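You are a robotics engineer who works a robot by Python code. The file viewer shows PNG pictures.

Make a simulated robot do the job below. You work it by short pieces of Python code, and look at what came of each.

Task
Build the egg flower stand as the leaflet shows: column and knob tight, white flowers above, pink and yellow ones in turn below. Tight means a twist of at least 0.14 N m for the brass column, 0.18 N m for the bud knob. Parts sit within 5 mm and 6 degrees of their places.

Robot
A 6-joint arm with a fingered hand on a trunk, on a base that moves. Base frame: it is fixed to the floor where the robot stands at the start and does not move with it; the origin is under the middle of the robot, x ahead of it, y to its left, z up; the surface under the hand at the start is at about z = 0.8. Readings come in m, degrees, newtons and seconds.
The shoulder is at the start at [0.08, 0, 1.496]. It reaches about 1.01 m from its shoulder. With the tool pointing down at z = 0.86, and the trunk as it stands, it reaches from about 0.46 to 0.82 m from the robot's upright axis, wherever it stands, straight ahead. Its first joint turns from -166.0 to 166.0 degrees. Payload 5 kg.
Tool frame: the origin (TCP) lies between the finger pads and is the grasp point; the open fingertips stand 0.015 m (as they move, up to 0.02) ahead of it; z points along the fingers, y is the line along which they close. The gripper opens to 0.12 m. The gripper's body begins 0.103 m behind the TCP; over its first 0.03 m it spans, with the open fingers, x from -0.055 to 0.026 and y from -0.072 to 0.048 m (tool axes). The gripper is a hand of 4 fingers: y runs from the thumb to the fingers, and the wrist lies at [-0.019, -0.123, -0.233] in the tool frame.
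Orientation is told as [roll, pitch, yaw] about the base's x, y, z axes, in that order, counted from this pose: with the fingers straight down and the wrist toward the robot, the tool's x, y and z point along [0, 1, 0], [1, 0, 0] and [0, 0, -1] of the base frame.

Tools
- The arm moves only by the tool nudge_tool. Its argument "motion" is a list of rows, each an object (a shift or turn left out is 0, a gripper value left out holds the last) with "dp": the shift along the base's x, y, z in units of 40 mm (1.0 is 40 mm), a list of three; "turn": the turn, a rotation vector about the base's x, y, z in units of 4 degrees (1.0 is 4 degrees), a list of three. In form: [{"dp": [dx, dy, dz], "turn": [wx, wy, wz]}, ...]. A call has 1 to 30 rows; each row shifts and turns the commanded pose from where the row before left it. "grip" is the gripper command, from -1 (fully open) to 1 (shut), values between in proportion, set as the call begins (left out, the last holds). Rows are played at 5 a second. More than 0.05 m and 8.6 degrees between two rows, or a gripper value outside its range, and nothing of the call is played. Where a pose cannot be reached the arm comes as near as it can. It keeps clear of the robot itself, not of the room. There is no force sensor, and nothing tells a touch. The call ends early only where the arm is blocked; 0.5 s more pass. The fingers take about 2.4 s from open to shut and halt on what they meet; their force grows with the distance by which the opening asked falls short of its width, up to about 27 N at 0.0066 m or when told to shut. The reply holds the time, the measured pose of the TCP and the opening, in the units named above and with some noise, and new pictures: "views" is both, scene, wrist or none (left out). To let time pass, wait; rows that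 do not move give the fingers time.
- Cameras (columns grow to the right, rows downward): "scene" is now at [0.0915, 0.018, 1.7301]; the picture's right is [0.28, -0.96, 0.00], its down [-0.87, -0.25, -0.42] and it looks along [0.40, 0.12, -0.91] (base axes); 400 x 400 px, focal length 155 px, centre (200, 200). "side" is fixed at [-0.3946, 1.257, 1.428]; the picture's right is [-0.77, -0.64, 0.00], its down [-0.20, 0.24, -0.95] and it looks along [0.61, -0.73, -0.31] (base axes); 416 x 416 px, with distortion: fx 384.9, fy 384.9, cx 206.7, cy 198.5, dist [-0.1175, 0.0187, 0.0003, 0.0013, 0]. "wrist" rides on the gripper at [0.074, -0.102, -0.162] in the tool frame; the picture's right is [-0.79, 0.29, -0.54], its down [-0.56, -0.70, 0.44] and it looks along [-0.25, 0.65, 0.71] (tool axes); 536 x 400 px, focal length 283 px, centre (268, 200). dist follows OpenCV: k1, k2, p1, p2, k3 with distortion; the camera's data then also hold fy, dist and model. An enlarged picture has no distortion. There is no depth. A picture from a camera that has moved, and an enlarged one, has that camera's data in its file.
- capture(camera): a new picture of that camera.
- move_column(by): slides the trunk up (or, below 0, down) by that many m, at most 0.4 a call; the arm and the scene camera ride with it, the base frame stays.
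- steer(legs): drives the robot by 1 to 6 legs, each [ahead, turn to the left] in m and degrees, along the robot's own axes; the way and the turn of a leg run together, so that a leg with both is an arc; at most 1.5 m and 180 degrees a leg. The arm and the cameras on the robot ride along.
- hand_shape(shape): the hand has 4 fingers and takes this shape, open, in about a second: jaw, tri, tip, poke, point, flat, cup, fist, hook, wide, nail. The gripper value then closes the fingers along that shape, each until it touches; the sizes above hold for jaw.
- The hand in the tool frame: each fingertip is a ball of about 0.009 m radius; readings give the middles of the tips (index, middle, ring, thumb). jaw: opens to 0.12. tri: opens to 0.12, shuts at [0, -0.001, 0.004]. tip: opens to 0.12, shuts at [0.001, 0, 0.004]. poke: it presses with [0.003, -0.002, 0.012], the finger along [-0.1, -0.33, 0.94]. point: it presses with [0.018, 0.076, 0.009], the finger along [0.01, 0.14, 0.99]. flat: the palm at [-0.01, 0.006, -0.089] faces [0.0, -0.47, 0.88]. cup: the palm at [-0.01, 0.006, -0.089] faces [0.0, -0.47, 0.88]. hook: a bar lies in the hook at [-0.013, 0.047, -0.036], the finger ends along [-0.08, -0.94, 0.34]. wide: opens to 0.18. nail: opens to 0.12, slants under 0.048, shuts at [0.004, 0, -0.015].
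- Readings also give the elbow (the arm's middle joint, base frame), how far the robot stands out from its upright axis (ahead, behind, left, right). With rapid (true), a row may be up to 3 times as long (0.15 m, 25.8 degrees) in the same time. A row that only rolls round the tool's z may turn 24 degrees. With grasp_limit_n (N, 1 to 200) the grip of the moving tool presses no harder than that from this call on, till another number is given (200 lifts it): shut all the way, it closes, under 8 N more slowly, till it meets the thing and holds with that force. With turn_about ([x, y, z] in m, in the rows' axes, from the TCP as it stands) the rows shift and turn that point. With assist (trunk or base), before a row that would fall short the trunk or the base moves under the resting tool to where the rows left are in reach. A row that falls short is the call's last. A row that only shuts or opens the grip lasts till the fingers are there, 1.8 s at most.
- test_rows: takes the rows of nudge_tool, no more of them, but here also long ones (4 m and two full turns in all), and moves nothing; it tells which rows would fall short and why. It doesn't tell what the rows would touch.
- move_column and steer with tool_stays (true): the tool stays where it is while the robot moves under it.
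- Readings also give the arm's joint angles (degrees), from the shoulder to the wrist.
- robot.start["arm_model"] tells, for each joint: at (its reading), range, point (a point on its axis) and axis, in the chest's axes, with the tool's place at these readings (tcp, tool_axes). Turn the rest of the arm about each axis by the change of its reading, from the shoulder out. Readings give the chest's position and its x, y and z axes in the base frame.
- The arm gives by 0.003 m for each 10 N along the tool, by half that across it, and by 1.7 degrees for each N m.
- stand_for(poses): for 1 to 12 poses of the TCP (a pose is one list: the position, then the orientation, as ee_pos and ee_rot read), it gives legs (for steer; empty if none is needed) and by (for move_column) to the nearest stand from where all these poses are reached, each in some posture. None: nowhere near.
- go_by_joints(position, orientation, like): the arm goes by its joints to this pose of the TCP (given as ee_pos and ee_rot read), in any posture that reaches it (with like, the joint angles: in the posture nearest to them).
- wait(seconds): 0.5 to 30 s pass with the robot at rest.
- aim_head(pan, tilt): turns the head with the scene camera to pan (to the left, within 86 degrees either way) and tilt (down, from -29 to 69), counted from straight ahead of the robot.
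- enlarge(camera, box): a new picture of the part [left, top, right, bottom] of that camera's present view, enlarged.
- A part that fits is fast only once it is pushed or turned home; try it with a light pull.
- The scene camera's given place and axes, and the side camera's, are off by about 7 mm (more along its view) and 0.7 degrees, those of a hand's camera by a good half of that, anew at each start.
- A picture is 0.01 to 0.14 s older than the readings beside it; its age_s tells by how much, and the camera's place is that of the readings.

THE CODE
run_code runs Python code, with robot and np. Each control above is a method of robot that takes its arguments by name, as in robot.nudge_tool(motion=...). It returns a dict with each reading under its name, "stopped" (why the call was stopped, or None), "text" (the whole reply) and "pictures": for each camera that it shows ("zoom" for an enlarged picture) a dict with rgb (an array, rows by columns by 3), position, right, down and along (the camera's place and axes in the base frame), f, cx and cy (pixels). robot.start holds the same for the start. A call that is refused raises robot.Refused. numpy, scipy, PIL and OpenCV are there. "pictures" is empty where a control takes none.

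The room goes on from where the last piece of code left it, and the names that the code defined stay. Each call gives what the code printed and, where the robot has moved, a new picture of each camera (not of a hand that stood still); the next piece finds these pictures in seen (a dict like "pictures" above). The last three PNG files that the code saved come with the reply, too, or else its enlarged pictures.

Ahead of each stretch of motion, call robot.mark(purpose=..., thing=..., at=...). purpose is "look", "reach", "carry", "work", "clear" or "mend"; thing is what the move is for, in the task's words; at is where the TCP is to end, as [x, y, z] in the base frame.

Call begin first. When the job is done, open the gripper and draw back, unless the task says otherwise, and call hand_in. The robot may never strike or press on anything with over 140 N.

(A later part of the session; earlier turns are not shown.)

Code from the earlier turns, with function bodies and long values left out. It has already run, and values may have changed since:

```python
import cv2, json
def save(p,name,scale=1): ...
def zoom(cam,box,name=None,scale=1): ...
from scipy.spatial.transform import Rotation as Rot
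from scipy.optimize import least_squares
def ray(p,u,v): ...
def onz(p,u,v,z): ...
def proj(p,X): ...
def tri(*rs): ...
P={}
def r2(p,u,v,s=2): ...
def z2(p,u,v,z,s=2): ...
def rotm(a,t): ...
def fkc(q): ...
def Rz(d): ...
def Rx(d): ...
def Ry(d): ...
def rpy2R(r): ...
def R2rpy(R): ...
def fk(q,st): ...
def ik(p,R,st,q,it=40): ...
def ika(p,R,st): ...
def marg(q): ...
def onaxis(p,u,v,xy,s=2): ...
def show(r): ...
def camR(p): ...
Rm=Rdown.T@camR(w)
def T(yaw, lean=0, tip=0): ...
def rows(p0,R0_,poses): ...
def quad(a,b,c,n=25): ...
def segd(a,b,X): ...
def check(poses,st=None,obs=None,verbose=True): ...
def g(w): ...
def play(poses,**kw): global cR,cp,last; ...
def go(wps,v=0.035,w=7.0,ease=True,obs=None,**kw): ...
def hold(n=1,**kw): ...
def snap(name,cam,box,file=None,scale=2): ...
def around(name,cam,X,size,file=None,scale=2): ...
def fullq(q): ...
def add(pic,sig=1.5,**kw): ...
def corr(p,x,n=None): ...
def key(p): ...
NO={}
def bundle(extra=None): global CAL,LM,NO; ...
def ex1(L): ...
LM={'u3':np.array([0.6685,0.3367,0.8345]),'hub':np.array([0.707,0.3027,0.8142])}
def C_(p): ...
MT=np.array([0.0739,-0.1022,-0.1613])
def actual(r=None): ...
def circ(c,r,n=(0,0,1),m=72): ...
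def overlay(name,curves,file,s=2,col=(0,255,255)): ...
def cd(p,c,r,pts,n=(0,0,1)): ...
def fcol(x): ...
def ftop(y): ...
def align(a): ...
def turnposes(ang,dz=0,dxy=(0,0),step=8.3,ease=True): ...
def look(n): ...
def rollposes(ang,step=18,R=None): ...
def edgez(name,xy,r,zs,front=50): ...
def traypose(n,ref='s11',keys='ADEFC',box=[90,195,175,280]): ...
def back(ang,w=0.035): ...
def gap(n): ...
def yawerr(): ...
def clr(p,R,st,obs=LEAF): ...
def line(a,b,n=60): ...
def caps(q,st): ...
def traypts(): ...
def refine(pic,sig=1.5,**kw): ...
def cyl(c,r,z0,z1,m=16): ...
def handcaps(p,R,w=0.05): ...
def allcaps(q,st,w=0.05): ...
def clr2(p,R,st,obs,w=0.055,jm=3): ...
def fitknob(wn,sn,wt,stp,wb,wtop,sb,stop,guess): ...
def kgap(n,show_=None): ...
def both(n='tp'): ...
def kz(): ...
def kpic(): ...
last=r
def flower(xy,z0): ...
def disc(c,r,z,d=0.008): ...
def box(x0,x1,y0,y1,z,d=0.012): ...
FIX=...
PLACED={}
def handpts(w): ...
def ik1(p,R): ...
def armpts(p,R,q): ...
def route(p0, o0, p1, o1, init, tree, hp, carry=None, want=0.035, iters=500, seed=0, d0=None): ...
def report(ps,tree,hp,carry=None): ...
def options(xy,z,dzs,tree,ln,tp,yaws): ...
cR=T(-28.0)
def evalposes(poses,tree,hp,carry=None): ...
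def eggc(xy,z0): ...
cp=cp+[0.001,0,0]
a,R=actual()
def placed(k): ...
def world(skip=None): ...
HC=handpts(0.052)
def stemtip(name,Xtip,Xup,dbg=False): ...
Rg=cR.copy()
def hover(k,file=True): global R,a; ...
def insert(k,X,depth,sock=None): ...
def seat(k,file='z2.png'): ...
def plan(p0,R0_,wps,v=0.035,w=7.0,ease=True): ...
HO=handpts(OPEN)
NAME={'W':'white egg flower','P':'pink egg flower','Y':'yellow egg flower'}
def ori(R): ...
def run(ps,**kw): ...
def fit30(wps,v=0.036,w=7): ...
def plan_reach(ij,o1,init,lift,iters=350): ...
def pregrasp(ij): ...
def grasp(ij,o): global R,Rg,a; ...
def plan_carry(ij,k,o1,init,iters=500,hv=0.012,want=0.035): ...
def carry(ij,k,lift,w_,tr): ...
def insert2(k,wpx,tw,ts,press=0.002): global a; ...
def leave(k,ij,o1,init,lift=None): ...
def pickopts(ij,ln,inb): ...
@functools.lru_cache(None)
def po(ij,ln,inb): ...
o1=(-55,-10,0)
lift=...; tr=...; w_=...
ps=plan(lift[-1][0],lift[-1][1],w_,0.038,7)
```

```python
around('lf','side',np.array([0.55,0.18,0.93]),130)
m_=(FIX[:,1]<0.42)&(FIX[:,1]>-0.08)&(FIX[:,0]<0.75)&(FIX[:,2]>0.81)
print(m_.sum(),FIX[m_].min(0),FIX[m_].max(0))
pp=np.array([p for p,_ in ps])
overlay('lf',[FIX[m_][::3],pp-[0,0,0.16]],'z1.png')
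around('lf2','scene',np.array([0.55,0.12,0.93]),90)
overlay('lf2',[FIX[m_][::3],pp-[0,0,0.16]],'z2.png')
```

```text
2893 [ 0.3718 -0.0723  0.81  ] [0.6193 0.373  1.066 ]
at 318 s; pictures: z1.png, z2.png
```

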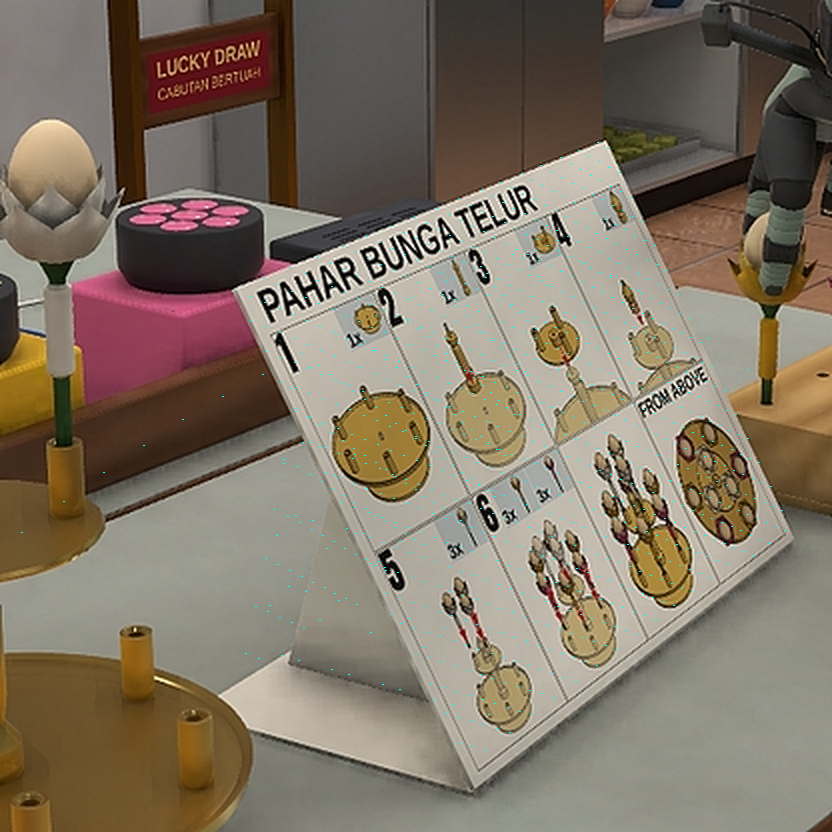

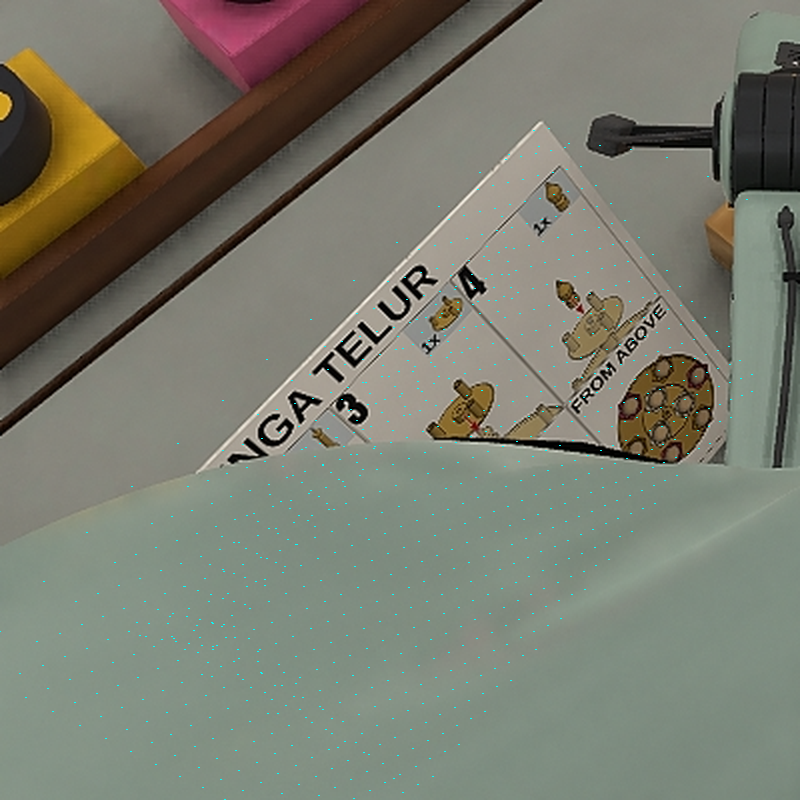

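```python
lift,w_,tr=plan_carry((0,0),'B',(55,-10,0),[[0.585,-0.12,1.11,-38],[0.635,-0.005,1.15,-3],[0.63,0.25,1.135,32],[0.612,0.44,1.11,50]],iters=600,want=0.048)
X,tw,ts=carry((0,0),'B',lift,w_,tr)
```

```text
[[  0.5697  -0.1293   1.094  -42.1948]
 [  0.6333  -0.0371   1.1355  -4.5488]
 [  0.622    0.1196   1.1232  34.5054]
 [  0.5948   0.3642   1.097   41.2385]]
t 319.3 stop None pos [0.5075, -0.1574, 1.0348] rot [9.8, -0.2, -55.3] err mm [ 0.1 -0.3  0.9] deg [-0.28  0.05 -0.3 ] w 0.051 chest z 1.5566
tip off mm [ 1.  -1.8  0. ]
rows 26 min clear 0.01 flower at 24 joint margin 8.4 at 13 
  [22 48 58 51 48 50 53 55 57 47 48 50 52 55 56 55 53 52 51 50 50 52 53 30 10 10]
t 325.2 stop None pos [0.5748, 0.5372, 1.0786] rot [9.8, -0.3, 55.0] err mm [ 0.6  2.1 -0.7] deg [ 0.13 -0.34 -0.  ] w 0.0501 chest z 1.5566
t 325.9 stop None pos [0.5748, 0.5373, 1.0785] rot [9.8, -0.3, 55.0] err mm [ 0.6  2.2 -0.8] deg [ 0.13 -0.34 -0.  ] w 0.0501 chest z 1.5566
tip-socket mm [-6.3 -2.6 69.7] [0.0079, 0.0079] tip-tcp [  -7.8   -4.6 -102.4] tcp-cmd [ 0.9  2.4 -0.1]
socket px [489.8 391.9] [421.1 527.8]
at 326 s; pictures: scene, wrist, side, z3.png, z1.png, z2.png
```

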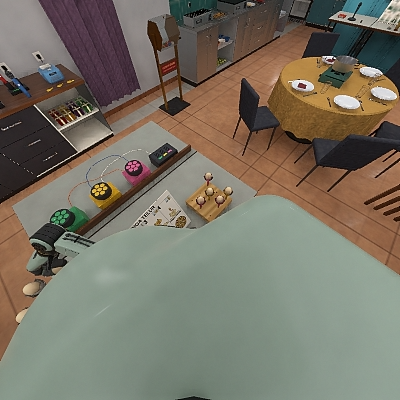

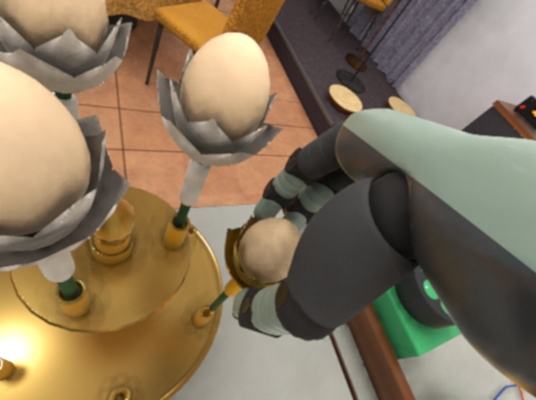

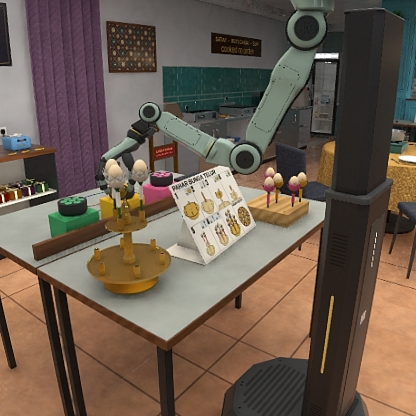

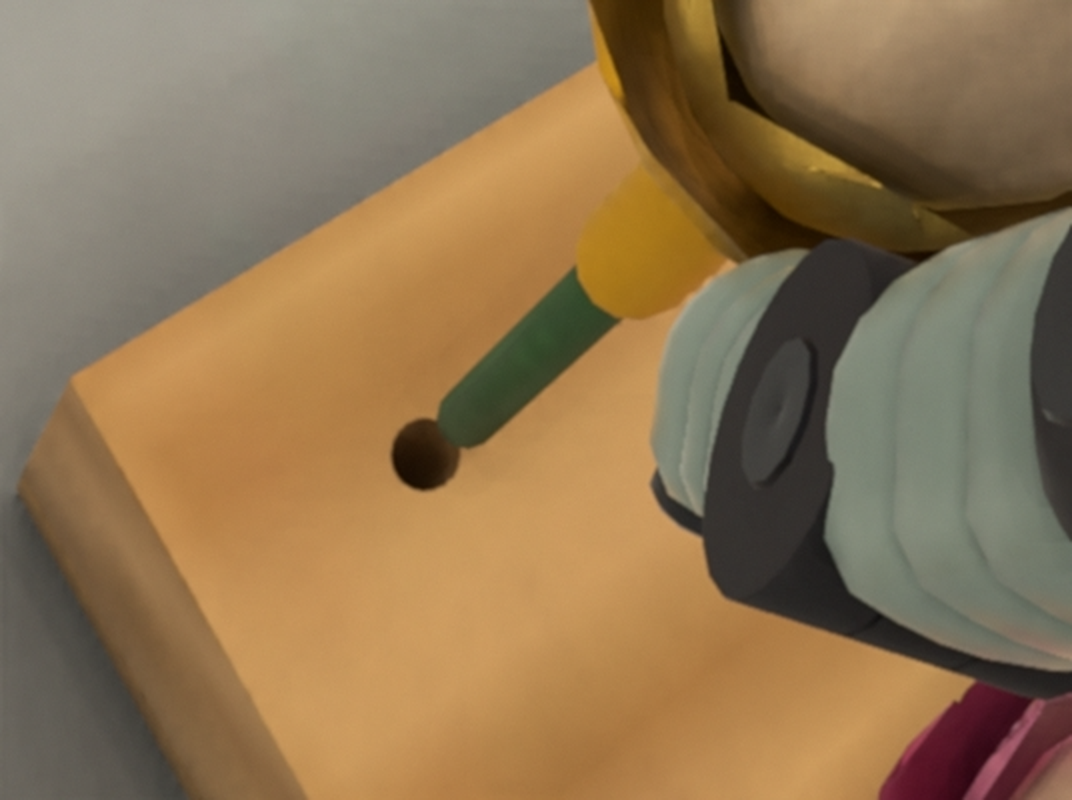

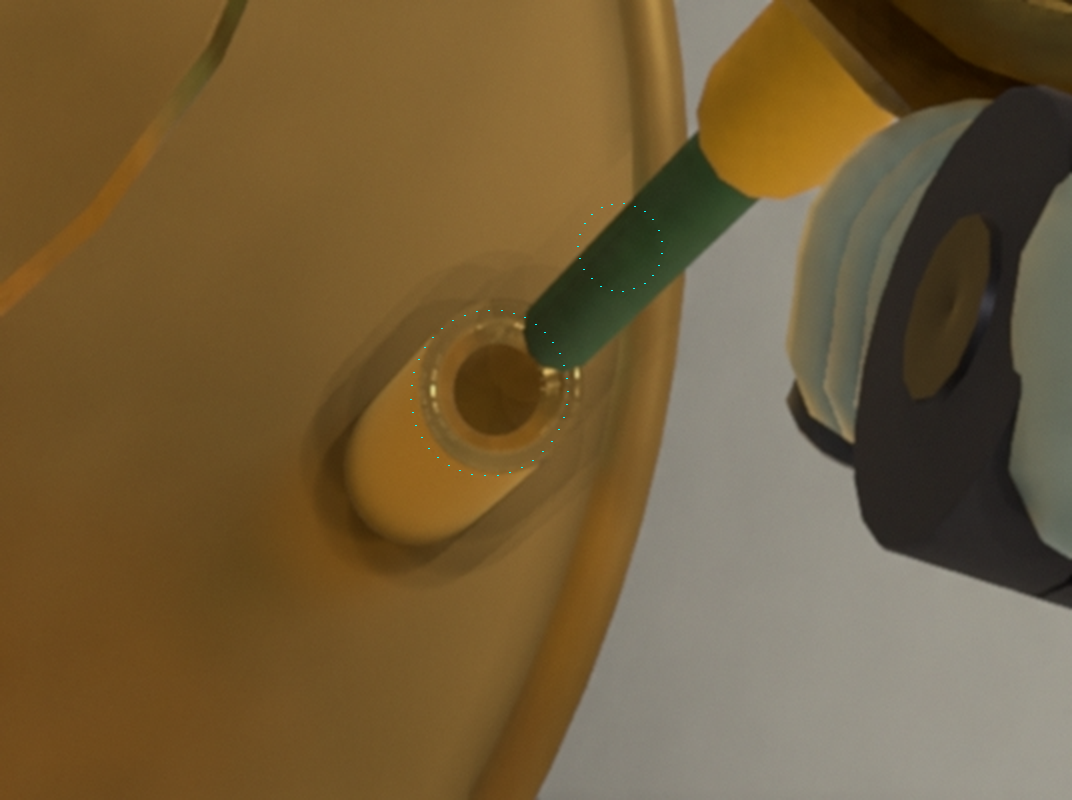

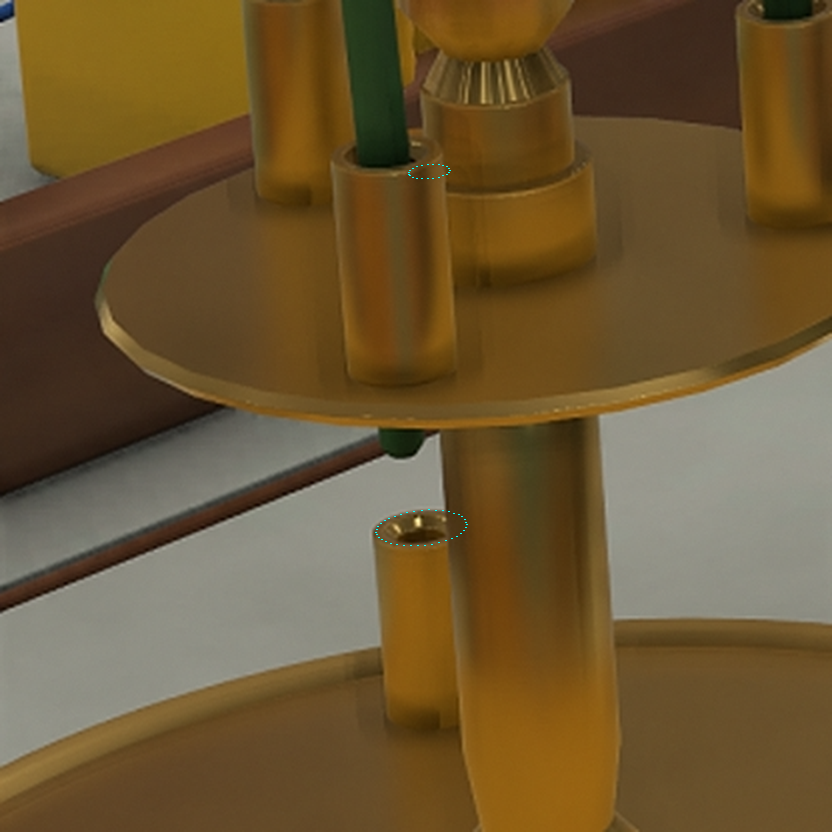

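```python
print(tw)
ts=(401,455)
refine('wh',1.0,B=(500,386))
X,e=tri(r2(C_('wh'),*tw),r2(C_('sh'),*ts));print((X-LM['B'])*1000,e,(X-a)*1000)
```

```text
[563.0291 332.482 ]
refine [-0.0006  0.0003 -0.0002 -0.0312 -0.0539  0.0149] [-0.1  0. ]
[ 3.0135  1.1998 13.9929] [0.0002, 0.0002] [   1.5778   -0.7731 -158.0841]
at 326 s; pictures: none, as the robot has not moved
```

```python
h=insert2('B',None,tw,ts,press=0.001)
PLACED['B']='Y'
around('ws','wrist',LM['B']+[0,0,0.02],80,'z1.png')
```

```text
tip-socket [ 3.   1.2 14. ] [0.0002, 0.0002] tip in tool [-28.4  -0.1 156. ] tcp(pic)-cmd [0.6 2.1 0.4]
tilt fix 1.1
t 328.6 stop None pos [0.5745, 0.5358, 1.0275] rot [10.8, 0.4, 54.9] err mm [-0.3  1.  -0.3] deg [ 0.1  -0.22 -0.1 ] w 0.0266 chest z 1.5566
tcp-cmd [-0.3  1.1 -0. ] tcp above socket 0.1206 [[0.0113, 0.017, 0.0029], [-0.0108, 0.015, 0.0021], [-0.0335, -0.0045, -0.0787], [-0.0001, -0.0176, 0.0016]]
sleeve above socket 0.012199999999999989 -> depth 0.0583
at 329 s; pictures: scene, wrist, side, z2.png, z1.png
```

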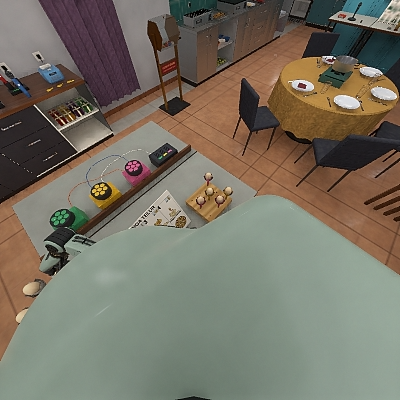

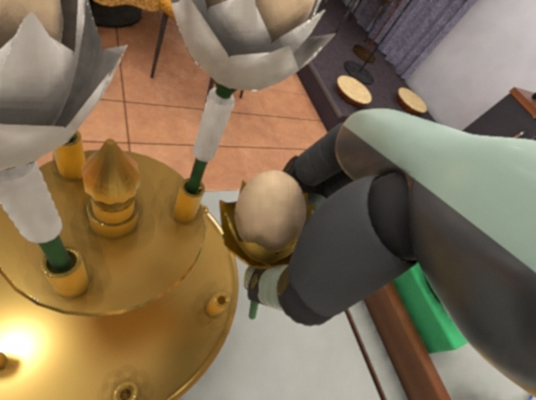

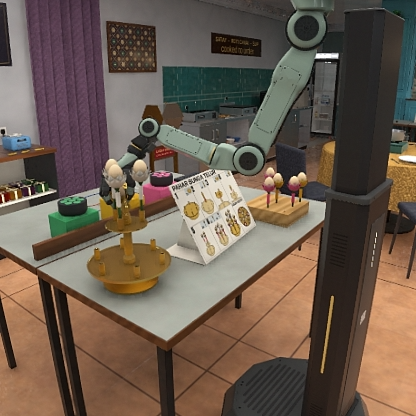

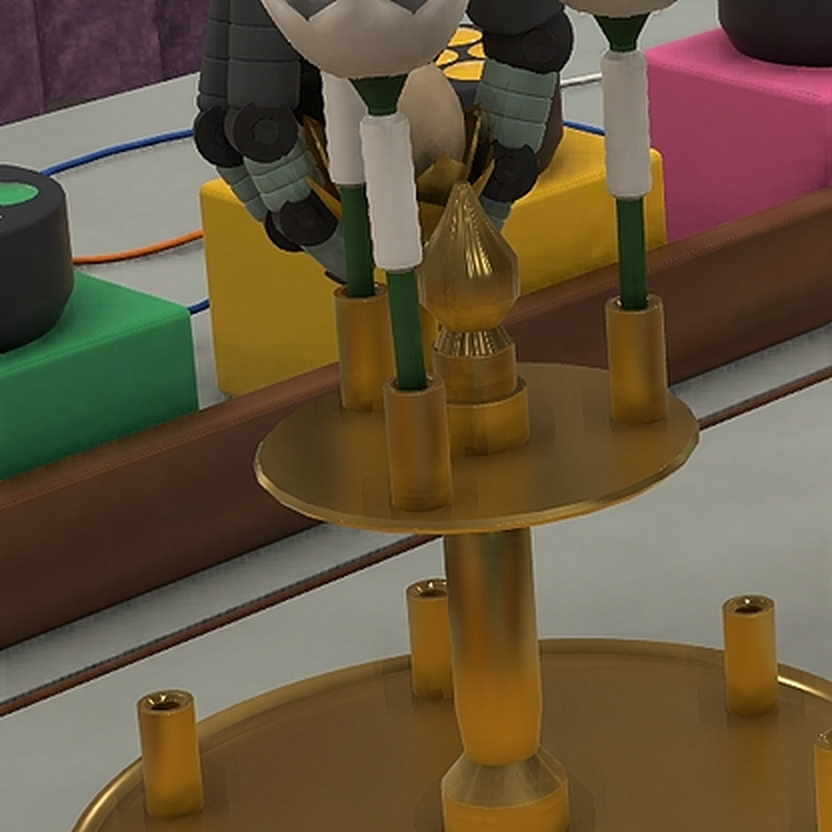

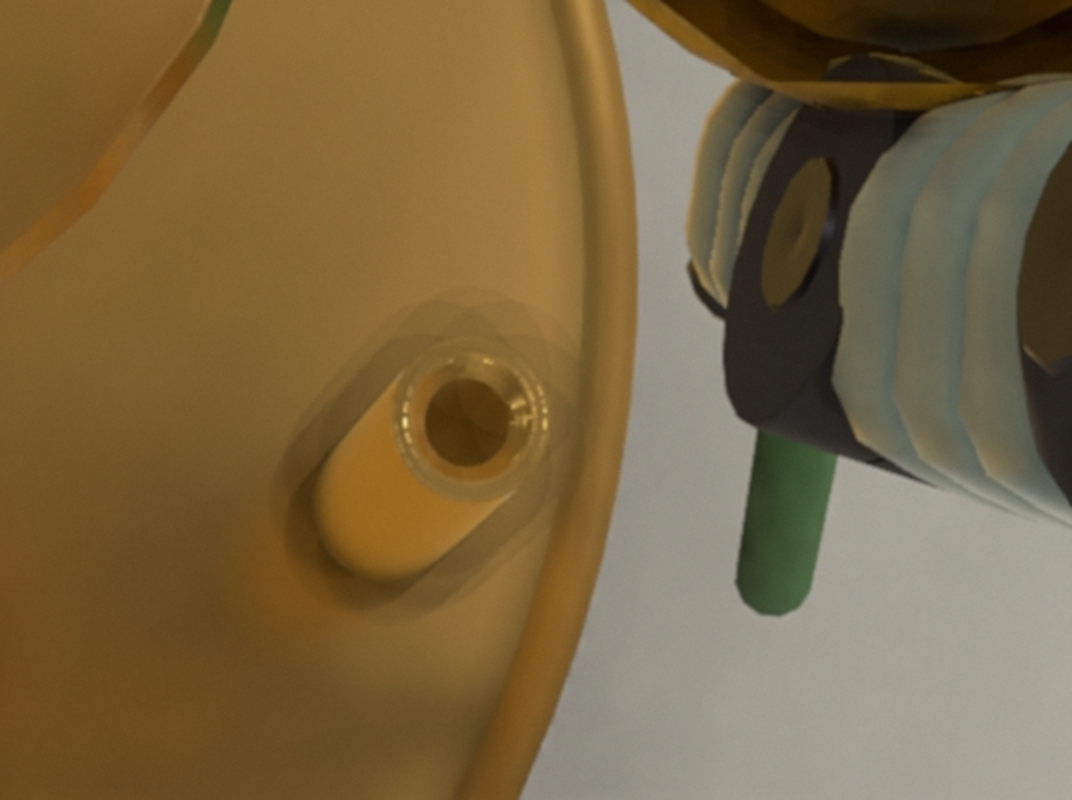

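```python
del PLACED['B']
a,R=actual()
tt0=np.array([-0.0284,-0.0001,0.156])
print('where the tip would have been',((a+R@tt0-LM['B'])*1000).round(1))
snap('we','wrist',[195,150,345,335],'z1.png')
around('se','side',a+[0,0,-0.04],70,'z2.png')
print(last['text'])
for nm in ('we','se'): print(nm,P[nm]['rgb'].shape,P[nm]['f'])
```

```text
where the tip would have been [ -0.9  -0.2 -38. ]
t: 328.6
ee_pos: [0.5745, 0.5358, 1.0275]
ee_rot: [10.8, 0.4, 54.9]
gripper_width: 0.0266
shape: tri
fingertips: [[0.0113, 0.017, 0.0029], [-0.0108, 0.015, 0.0021], [-0.0335, -0.0045, -0.0787], [-0.0001, -0.0176, 0.0016]]
joint angles: [-25.7, 16.2, 0.0, 93.5, 25.2, -81.1, -23.0]
elbow: [0.2572, 0.257, 1.1732]
joints allow a turn about the tool's z of: [110.0, -100.0]
trunk travel left (down, up): [-0.836, 0.004]
robot x, y, heading: [0.0425, 0.1904, 0.0]
stands out: [0.62, 0.296, 0.398, 0.338]
chest position: [0.0414, 0.1912, 1.5566]
chest axes: [[1.0, 0.0021, -0.0001], [-0.0021, 1.0, -0.0001], [0.0001, 0.0001, 1.0]]
head pan, tilt: [-45.0, 62.0]
we (400, 536, 3) 612.3
se (416, 416, 3) 2234.0
at 329 s; pictures: z1.png, z2.png
```

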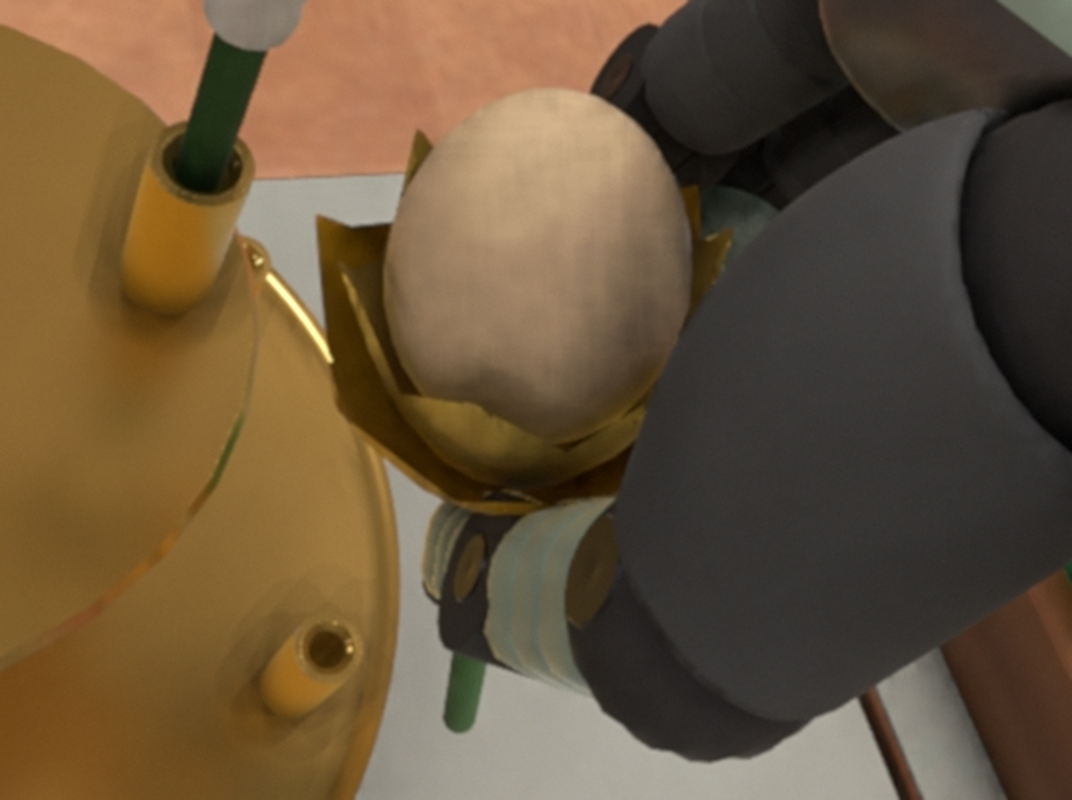

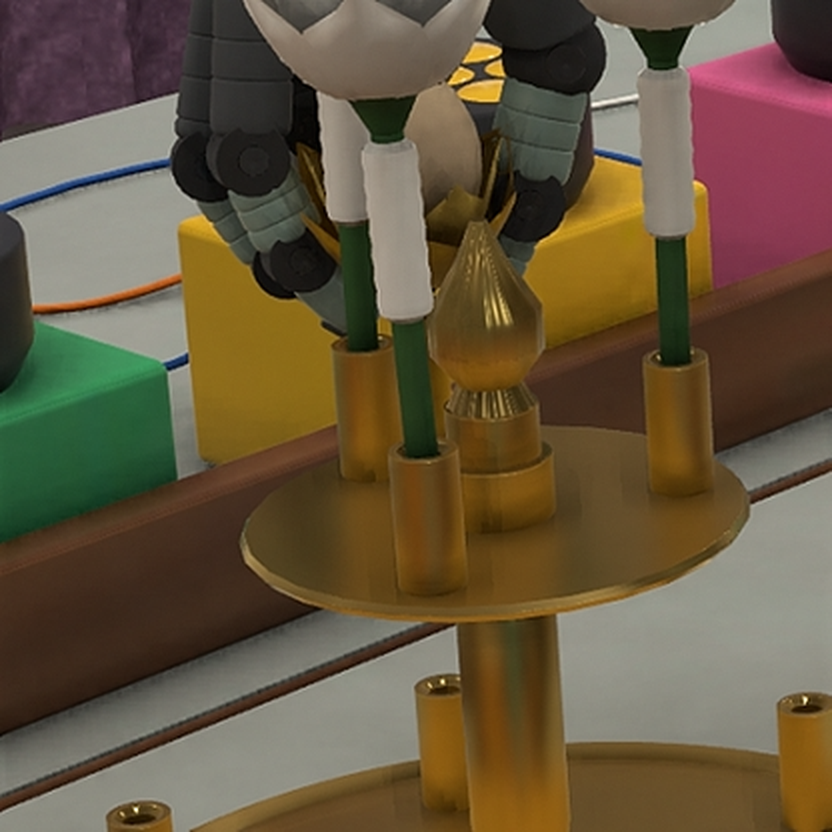

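```python
around('su','side',LM['U2']+[0,0,0.10],70,'z2.png')
p=C_('su');im=np.asarray(p['rgb']).astype(float)
rt=p['right']*[1,1,0];rt/=np.linalg.norm(rt)
d_=np.dot(LM['U2']+[0,0,0.13]-p['position'],p['along'])
print('mm per 2x px',d_/p['f']/2*1000)
for z in (0.0,0.032,0.07,0.10,0.12,0.13,0.14,0.15,0.16):print(z,(proj(p,LM['U2']+[0,0,z])*2).round(0))
around('wt','wrist',z2(C_('we'),459,700,0.92),30,'z1.png')
```

```text
mm per 2x px 0.25079894008911285
0.0 [440. 807.]
0.032 [433. 690.]
0.07 [425. 548.]
0.1 [419. 434.]
0.12 [415. 357.]
0.13 [413. 319.]
0.14 [410. 280.]
0.15 [408. 240.]
0.16 [406. 201.]
at 329 s; pictures: z2.png, z1.png
```

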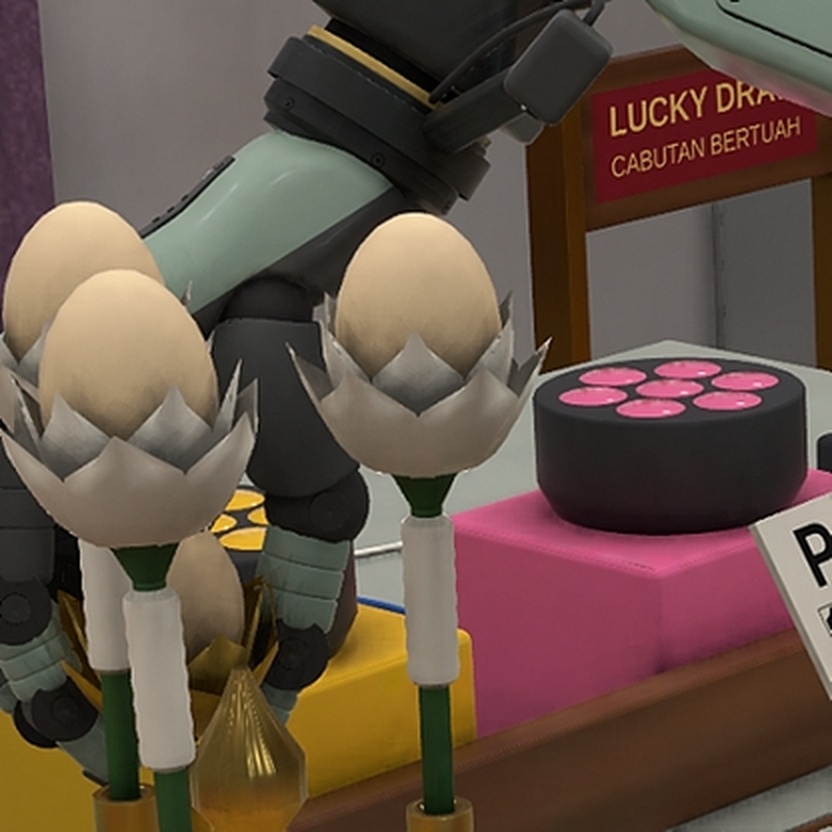

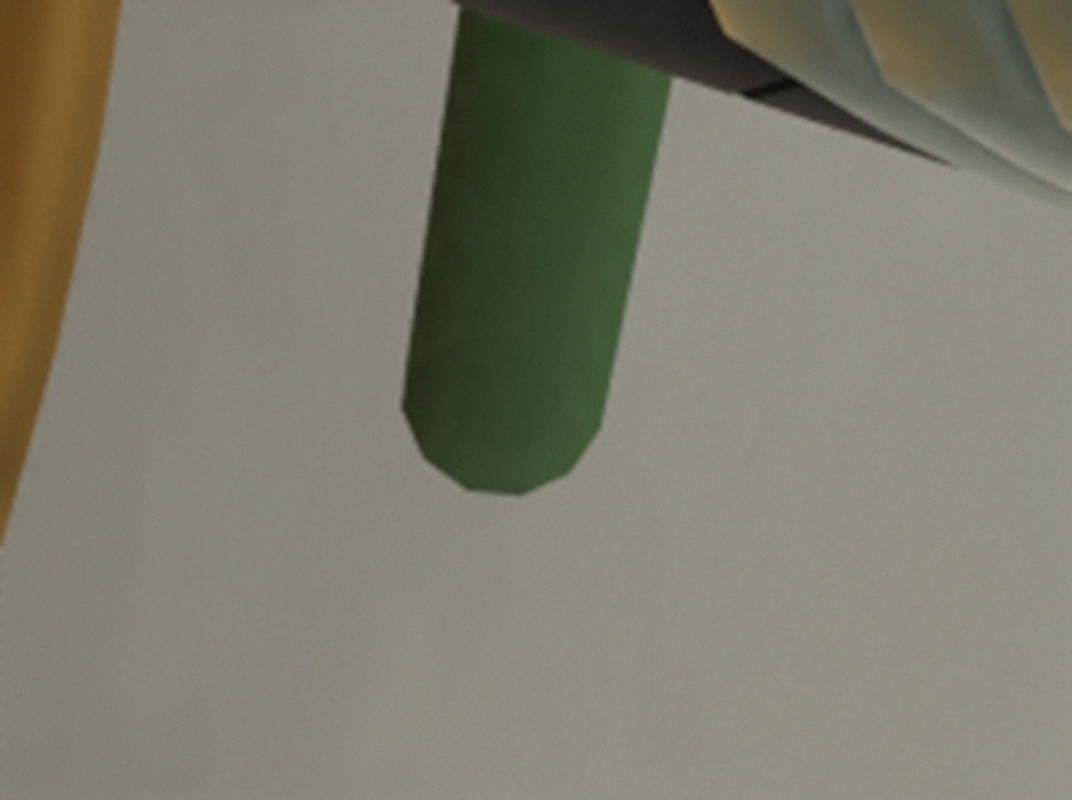

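```python
SS=np.linspace(0.139,0.194,56)
def eggr(s): return 0.0208*np.sqrt(np.clip(1-np.where(s>0.164,(s-0.164)/0.030,(s-0.164)/0.025)**2,0,1))
TH=np.linspace(0,2*np.pi,48,endpoint=False)
def eggpts(tip,u):
    e1=np.cross(u,[1,0,0]);e1/=np.linalg.norm(e1);e2=np.cross(u,e1)
    return (tip+SS[:,None,None]*u+eggr(SS)[:,None,None]*(np.cos(TH)[None,:,None]*e1+np.sin(TH)[None,:,None]*e2)).reshape(-1,3)
def sil(c,pts,px):
    h=cv2.convexHull((proj(c,pts)*2).astype(np.float32));return np.array([cv2.pointPolygonTest(h,(float(u),float(v)),True) for u,v in px])
def rayd(c,px,tip,u):
    o,d=r2(c,*px);n=np.cross(d,u);n/=np.linalg.norm(n);return abs((tip-o)@n)
def fitflower(x0,eggs_,tips_,edges_=()):
    def f(x):
        tip=x[:3];u=np.r_[x[3:5],1];u/=np.linalg.norm(u);E=eggpts(tip,u);r=[]
        for nm,px in eggs_: r+=list(sil(C_(nm),E,px)/2)
        for nm,px,sg in tips_: r+=list((proj(C_(nm),tip+0.002*u)*2-px)/sg)
        for nm,px in edges_: r+=[(rayd(C_(nm),q,tip,u)-0.0035)/0.0002 for q in px]
        return np.array(r)
    s=least_squares(f,x0,x_scale=[.001]*3+[.01]*2,diff_step=None,jac=lambda x:np.array([(f(x+d)-f(x-d))/(2*d.sum()) for d in np.diag([2e-4]*3+[2e-3]*2)]).T)
    u=np.r_[s.x[3:5],1];u/=np.linalg.norm(u);return s.x[:3],u,s.fun
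NO[key(P['we'])]=np.zeros(6)
for nm in ('we','wt'): print(key(P[nm]))
eg=[('we',[(386,275),(400,195),(440,137),(500,98),(555,88),(610,103),(655,148),(683,210),(693,270),(394,340),(416,393)]),('se',[(445,82),(465,100),(478,130),(481,160)])]
for x0 in ([0.6,0.5,0.90,-0.2,0.2],[0.57,0.51,0.89,0,0.1]):
    tip,u,res=fitflower(np.array(x0),eg,[('wt',np.array([502,416]),4)],[('wt',[(460,10),(672,75),(402,405),(602,428)])])
    print(tip,u,np.degrees(np.arccos(u[2])),res.round(1))
    print('in tool: tip',(R.T@(tip-a)*1000).round(1),'axis',R.T@u,'egg',(R.T@(tip+0.164*u-a)*1000).round(1))
overlay('se',[tip+np.linspace(0,0.194,100)[:,None]*u,eggpts(tip,u)[::5]],'z2.png');overlay('we',[tip+np.linspace(0,0.194,100)[:,None]*u,eggpts(tip,u)[::5]],'z1.png')
```

```text
('wrist', np.float64(0.4818), np.float64(0.4779), np.float64(1.2011))
('wrist', np.float64(0.4818), np.float64(0.4779), np.float64(1.2011))
[0.5994 0.5105 0.9127] [-0.2303  0.2081  0.9506] 18.083113663297933 [ 1.5 -0.8 -0.1  0.4 -0.5 -1.1  0.7  1.  -1.   1.  -2.4  0.7 -0.8 -0.1  1.2 -0.   0.2  1.9  1.8  1.9  1.9]
in tool: tip [-55.8  -5.5 106.6] axis [ 0.4798  0.0302 -0.8769] egg [ 22.9  -0.5 -37.2]
[0.5994 0.5105 0.9127] [-0.2303  0.2081  0.9506] 18.08286284976775 [ 1.5 -0.8 -0.1  0.4 -0.5 -1.1  0.7  1.  -1.   1.  -2.4  0.7 -0.8 -0.1  1.2 -0.   0.2  1.9  1.8  1.9  1.9]
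in tool: tip [-55.8  -5.5 106.6] axis [ 0.4798  0.0302 -0.8769] egg [ 22.9  -0.5 -37.2]
at 329 s; pictures: z2.png, z1.png
```

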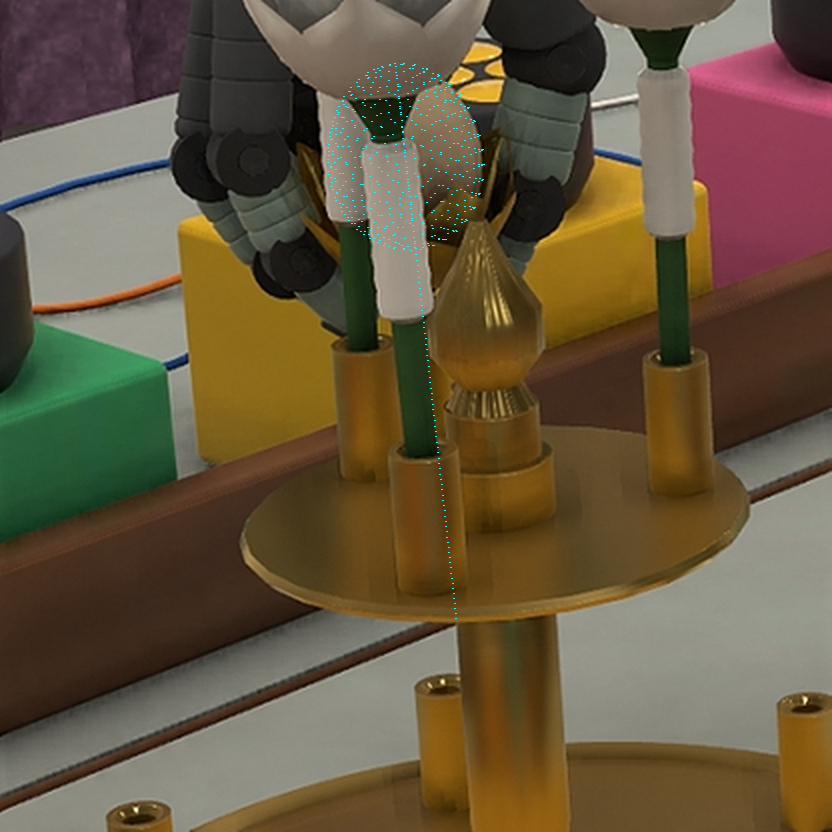

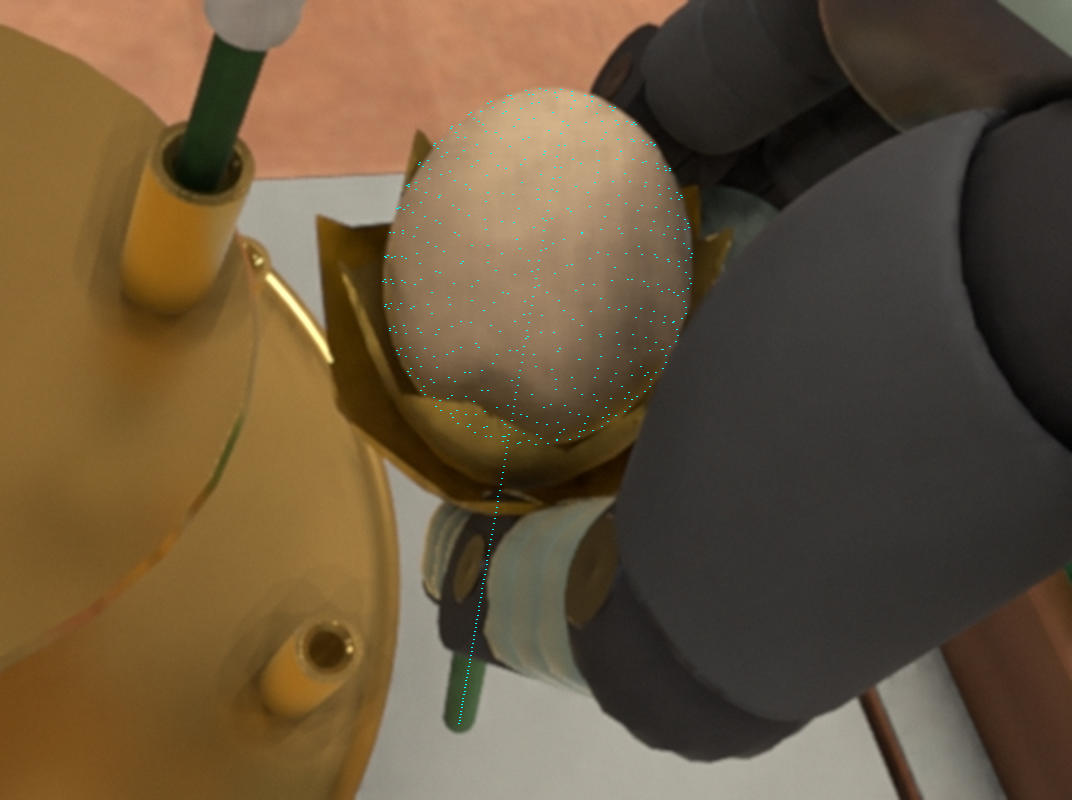

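```python
tipT=R.T@(tip-a);uT=R.T@u
Rc=align(u);Rn=Rc@cR;print(ori(Rn),R2rpy(Rn))
tr=world()
def tcp_for(tipw,Rr): return tipw-Rr@tipT
pe=tcp_for(LM['B']+[0,0,0.013],Rc@R)-(a-cp)
Rh_=Rot.from_rotvec(Rot.from_matrix(Rc).as_rotvec()*0.35).as_matrix()
pm=tcp_for(tip*0.7+0.3*LM['B']+[0,0,0.016],Rh_@R)-(a-cp)
ps=plan(cp,cR,[(pm,Rh_@cR),(pe,Rn)],0.006,2.2)
print(len(ps));print(np.array([p+R_@tipT-LM['B'] for p,R_ in ps])*1000)
report(ps,tr,HC)
report([(pe-[0,0,z],Rn) for z in (0,0.02,0.051)],tr,HO)
fp=np.array([p+R_@(tipT+0.16*uT) for p,R_ in ps]);print(tr.query(fp)[0].round(3))
print(robot.test_rows(motion=rows(cp,cR,ps+[(pe-[0,0,0.025],Rn),(pe-[0,0,0.051],Rn)]))['text'])
```

```text
(np.float64(55.71805418081354), np.float64(-28.561925322379835), np.float64(1.8122541933248502)) [28.574  -1.5916 54.8514]
11
[[ 24.8624 -25.3061   7.7708]
 [ 23.2965 -23.7479  12.4398]
 [ 21.3499 -21.8159  17.0577]
 [ 18.6486 -19.2424  19.8551]
 [ 15.5803 -16.4508  19.2748]
 [ 12.4735 -13.5814  18.5478]
 [  9.346  -10.624   17.7083]
 [  6.1977  -7.5605  16.608 ]
 [  3.0285  -4.3726  15.0985]
 [  0.7975  -2.0574  13.7188]
 [ -0.1617  -1.0423  13.0312]]
rows 11 min clear 0.034 p2 at 0 joint margin 30.5 at 6 
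  [33 35 38 41 42 42 42 42 42 41 41]
rows 3 min clear 0.036 t1 at 2 joint margin 30.8 at 0 
  [45 36 36]
[0.05  0.051 0.052 0.054 0.055 0.057 0.058 0.059 0.06  0.061 0.061]
every row is in reach
fingertips at the last pose, as now bent (base frame): [[0.577, 0.556, 0.993], [0.592, 0.543, 0.983], [0.626, 0.493, 1.043], [0.566, 0.522, 0.989]]
at 329 s; pictures: scene, wrist, side
```

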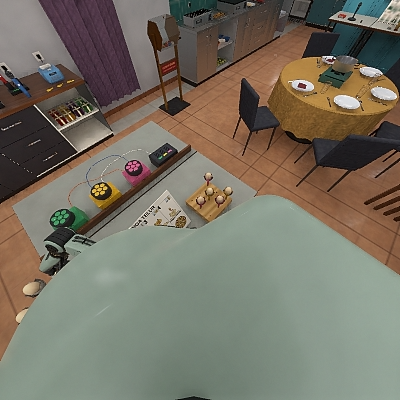

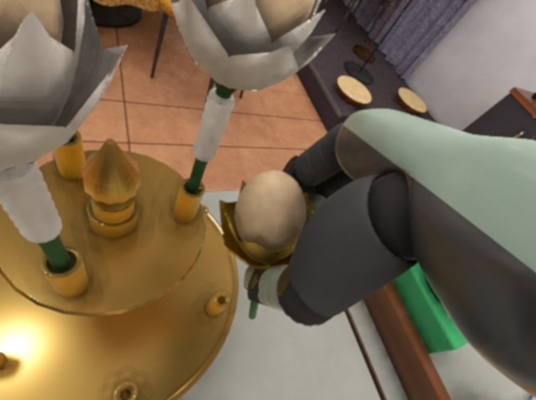

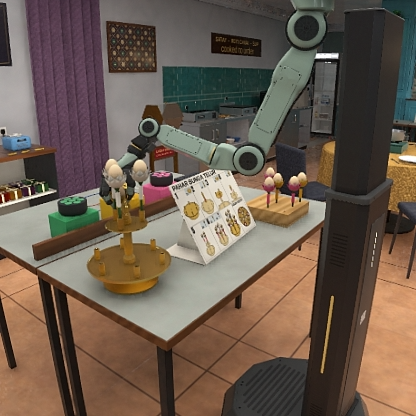

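```python
robot.mark(purpose='mend',thing=NAME['Y'],at=[float(x) for x in pe-[0,0,0.051]])
r=play(ps+[ps[-1]])
a,R=actual();Xt=a+R@tipT
around('wh','wrist',LM['B']+[0,0,0.012],50);around('sh','side',LM['B']+[0,0,0.015],36);snap('we','wrist',[195,150,345,335],'z3.png')
overlay('wh',[circ(LM['B'],0.008,m=40),circ(Xt,0.0036,m=24)],'z1.png');overlay('sh',[circ(LM['B'],0.008,m=40),circ(Xt,0.0036,m=24)],'z2.png')
print((Xt-LM['B'])*1000,(proj(C_('wh'),LM['B'])*2).round(1),(proj(C_('sh'),LM['B'])*2).round(1),r['fingertips'])
```

```text
t 331.3 stop None pos [0.575, 0.5369, 1.0401] rot [28.3, -1.4, 55.0] err mm [-1.3  1.8 -0.5] deg [-0.31 -0.11  0.14] w 0.0178 chest z 1.5566
[-1.2291 -0.1843 12.6503] [497.8 388.3] [422.6 531. ] [[0.0118, 0.0159, 0.0034], [-0.0121, 0.0091, 0.0018], [-0.0335, -0.0045, -0.0787], [0.0003, -0.0181, 0.0017]]
at 331 s; pictures: scene, wrist, side, z3.png, z1.png, z2.png
```

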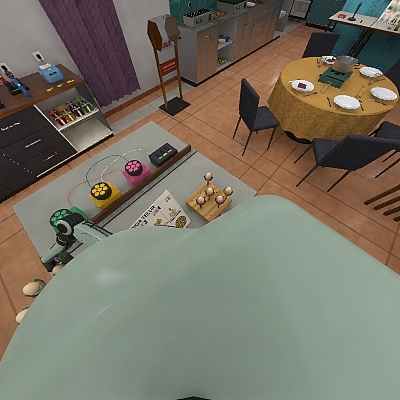

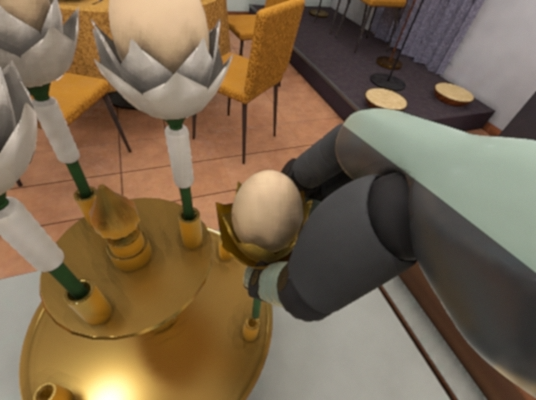

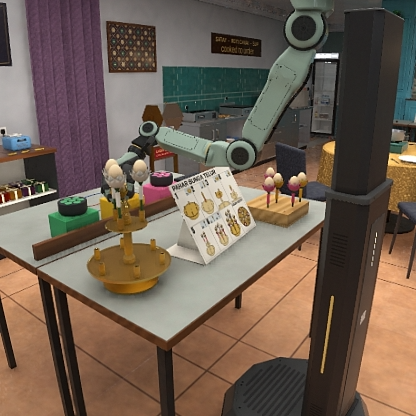

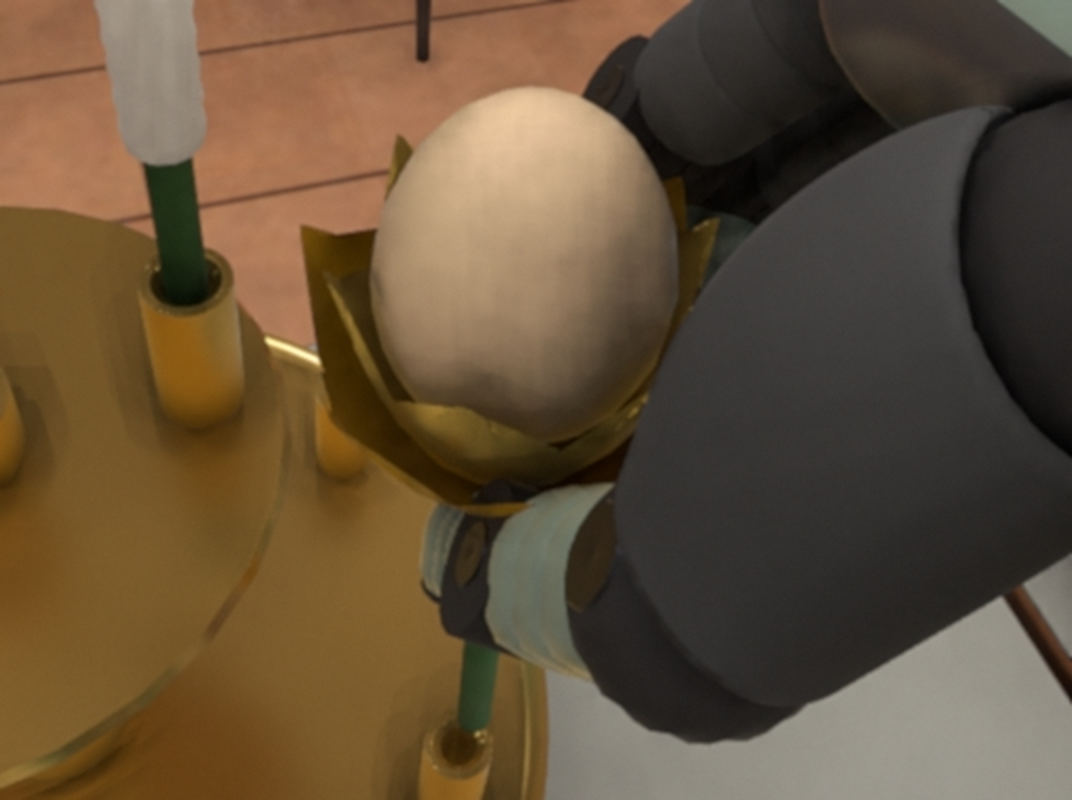

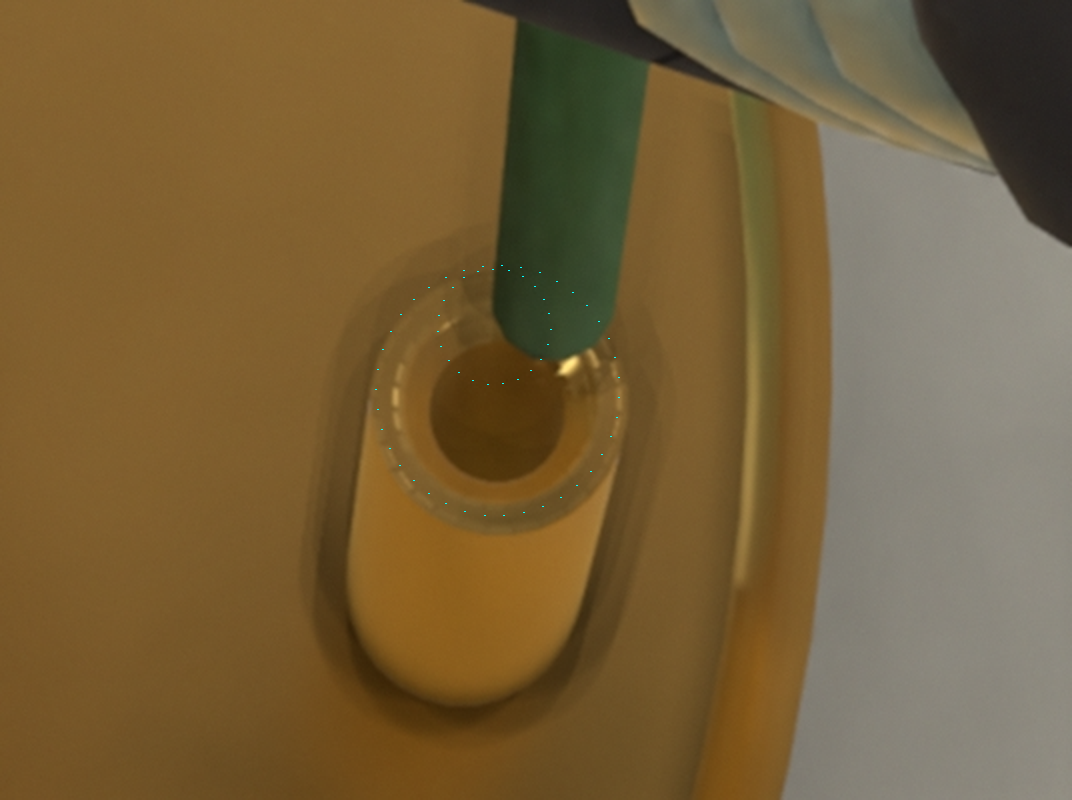

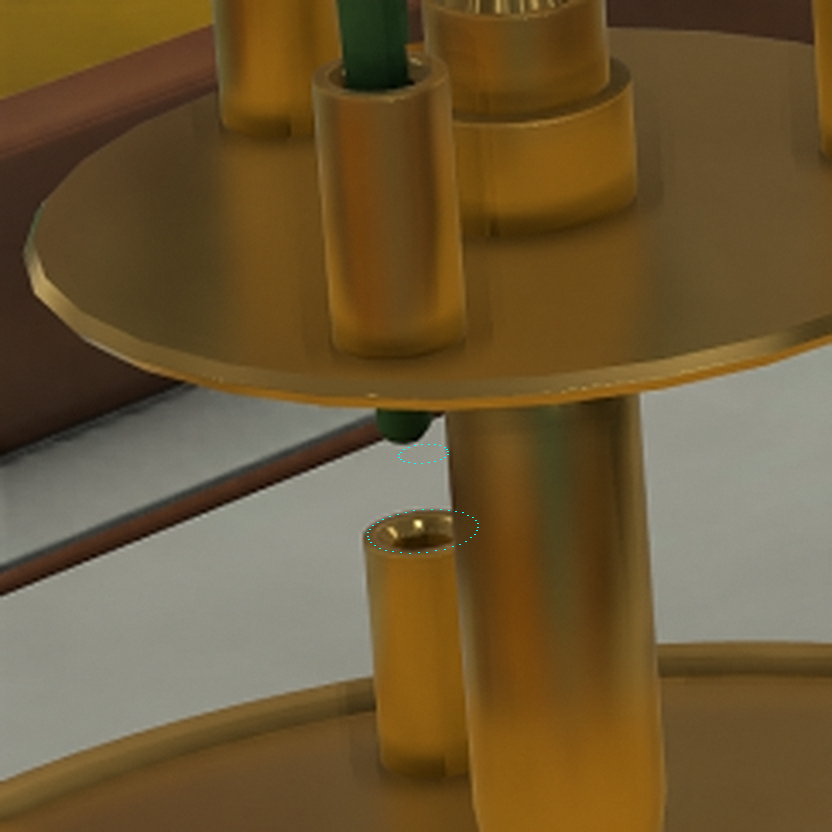

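```python
refine('wh',1.0,B=(499,401));refine('sh',1.0,B=(420,533))
eg=[('we',[(371,275),(385,200),(425,135),(480,97),(535,87),(592,102),(640,148),(668,210),(679,275),(380,335),(402,390)])]
tip,u,res=fitflower(np.r_[Xt,0,0],eg,[('wh',np.array([554,305]),3),('sh',np.array([402,424]),2)],[])
print((tip-LM['B'])*1000,u,np.degrees(np.arccos(u[2])),res.round(1))
n=NO.get(key(P['wh']),np.zeros(6));c0=corr(P['wh'],n);Rh=camR(c0)@Rm.T;ah=c0['position']-Rh@MT
print('tcp(pic)-cmd',(ah-cp)*1000,'tip in tool',Rh.T@(tip-ah)*1000,Rh.T@u)
X,e=tri(r2(C_('wh'),554,305),r2(C_('sh'),402,424));print((X-LM['B'])*1000,e)
```

```text
refine [-0.0001 -0.0005  0.0002  0.0426 -0.0041  0.0042] [-0. -0.]
refine [ 0.     -0.      0.      0.0108  0.0143  0.0009] [ 0. -0.]
[ 2.52   -0.3416 14.3085] [-0.0382  0.0077  0.9992] 2.231589879364657 [ 1.4  0.7 -0.  -0.2 -0.4 -0.5  1.2  2.   0.2  1.9 -1.1  0.6 -0.3  0.8  1.2]
tcp(pic)-cmd [-1.2667  1.9129 -0.052 ] tip in tool [-57.916   -3.88   103.9524] [ 0.5036  0.0097 -0.8639]
[ 2.3957 -0.3164 16.7249] [0.0002, 0.0002]
at 331 s; pictures: none, as the robot has not moved
```

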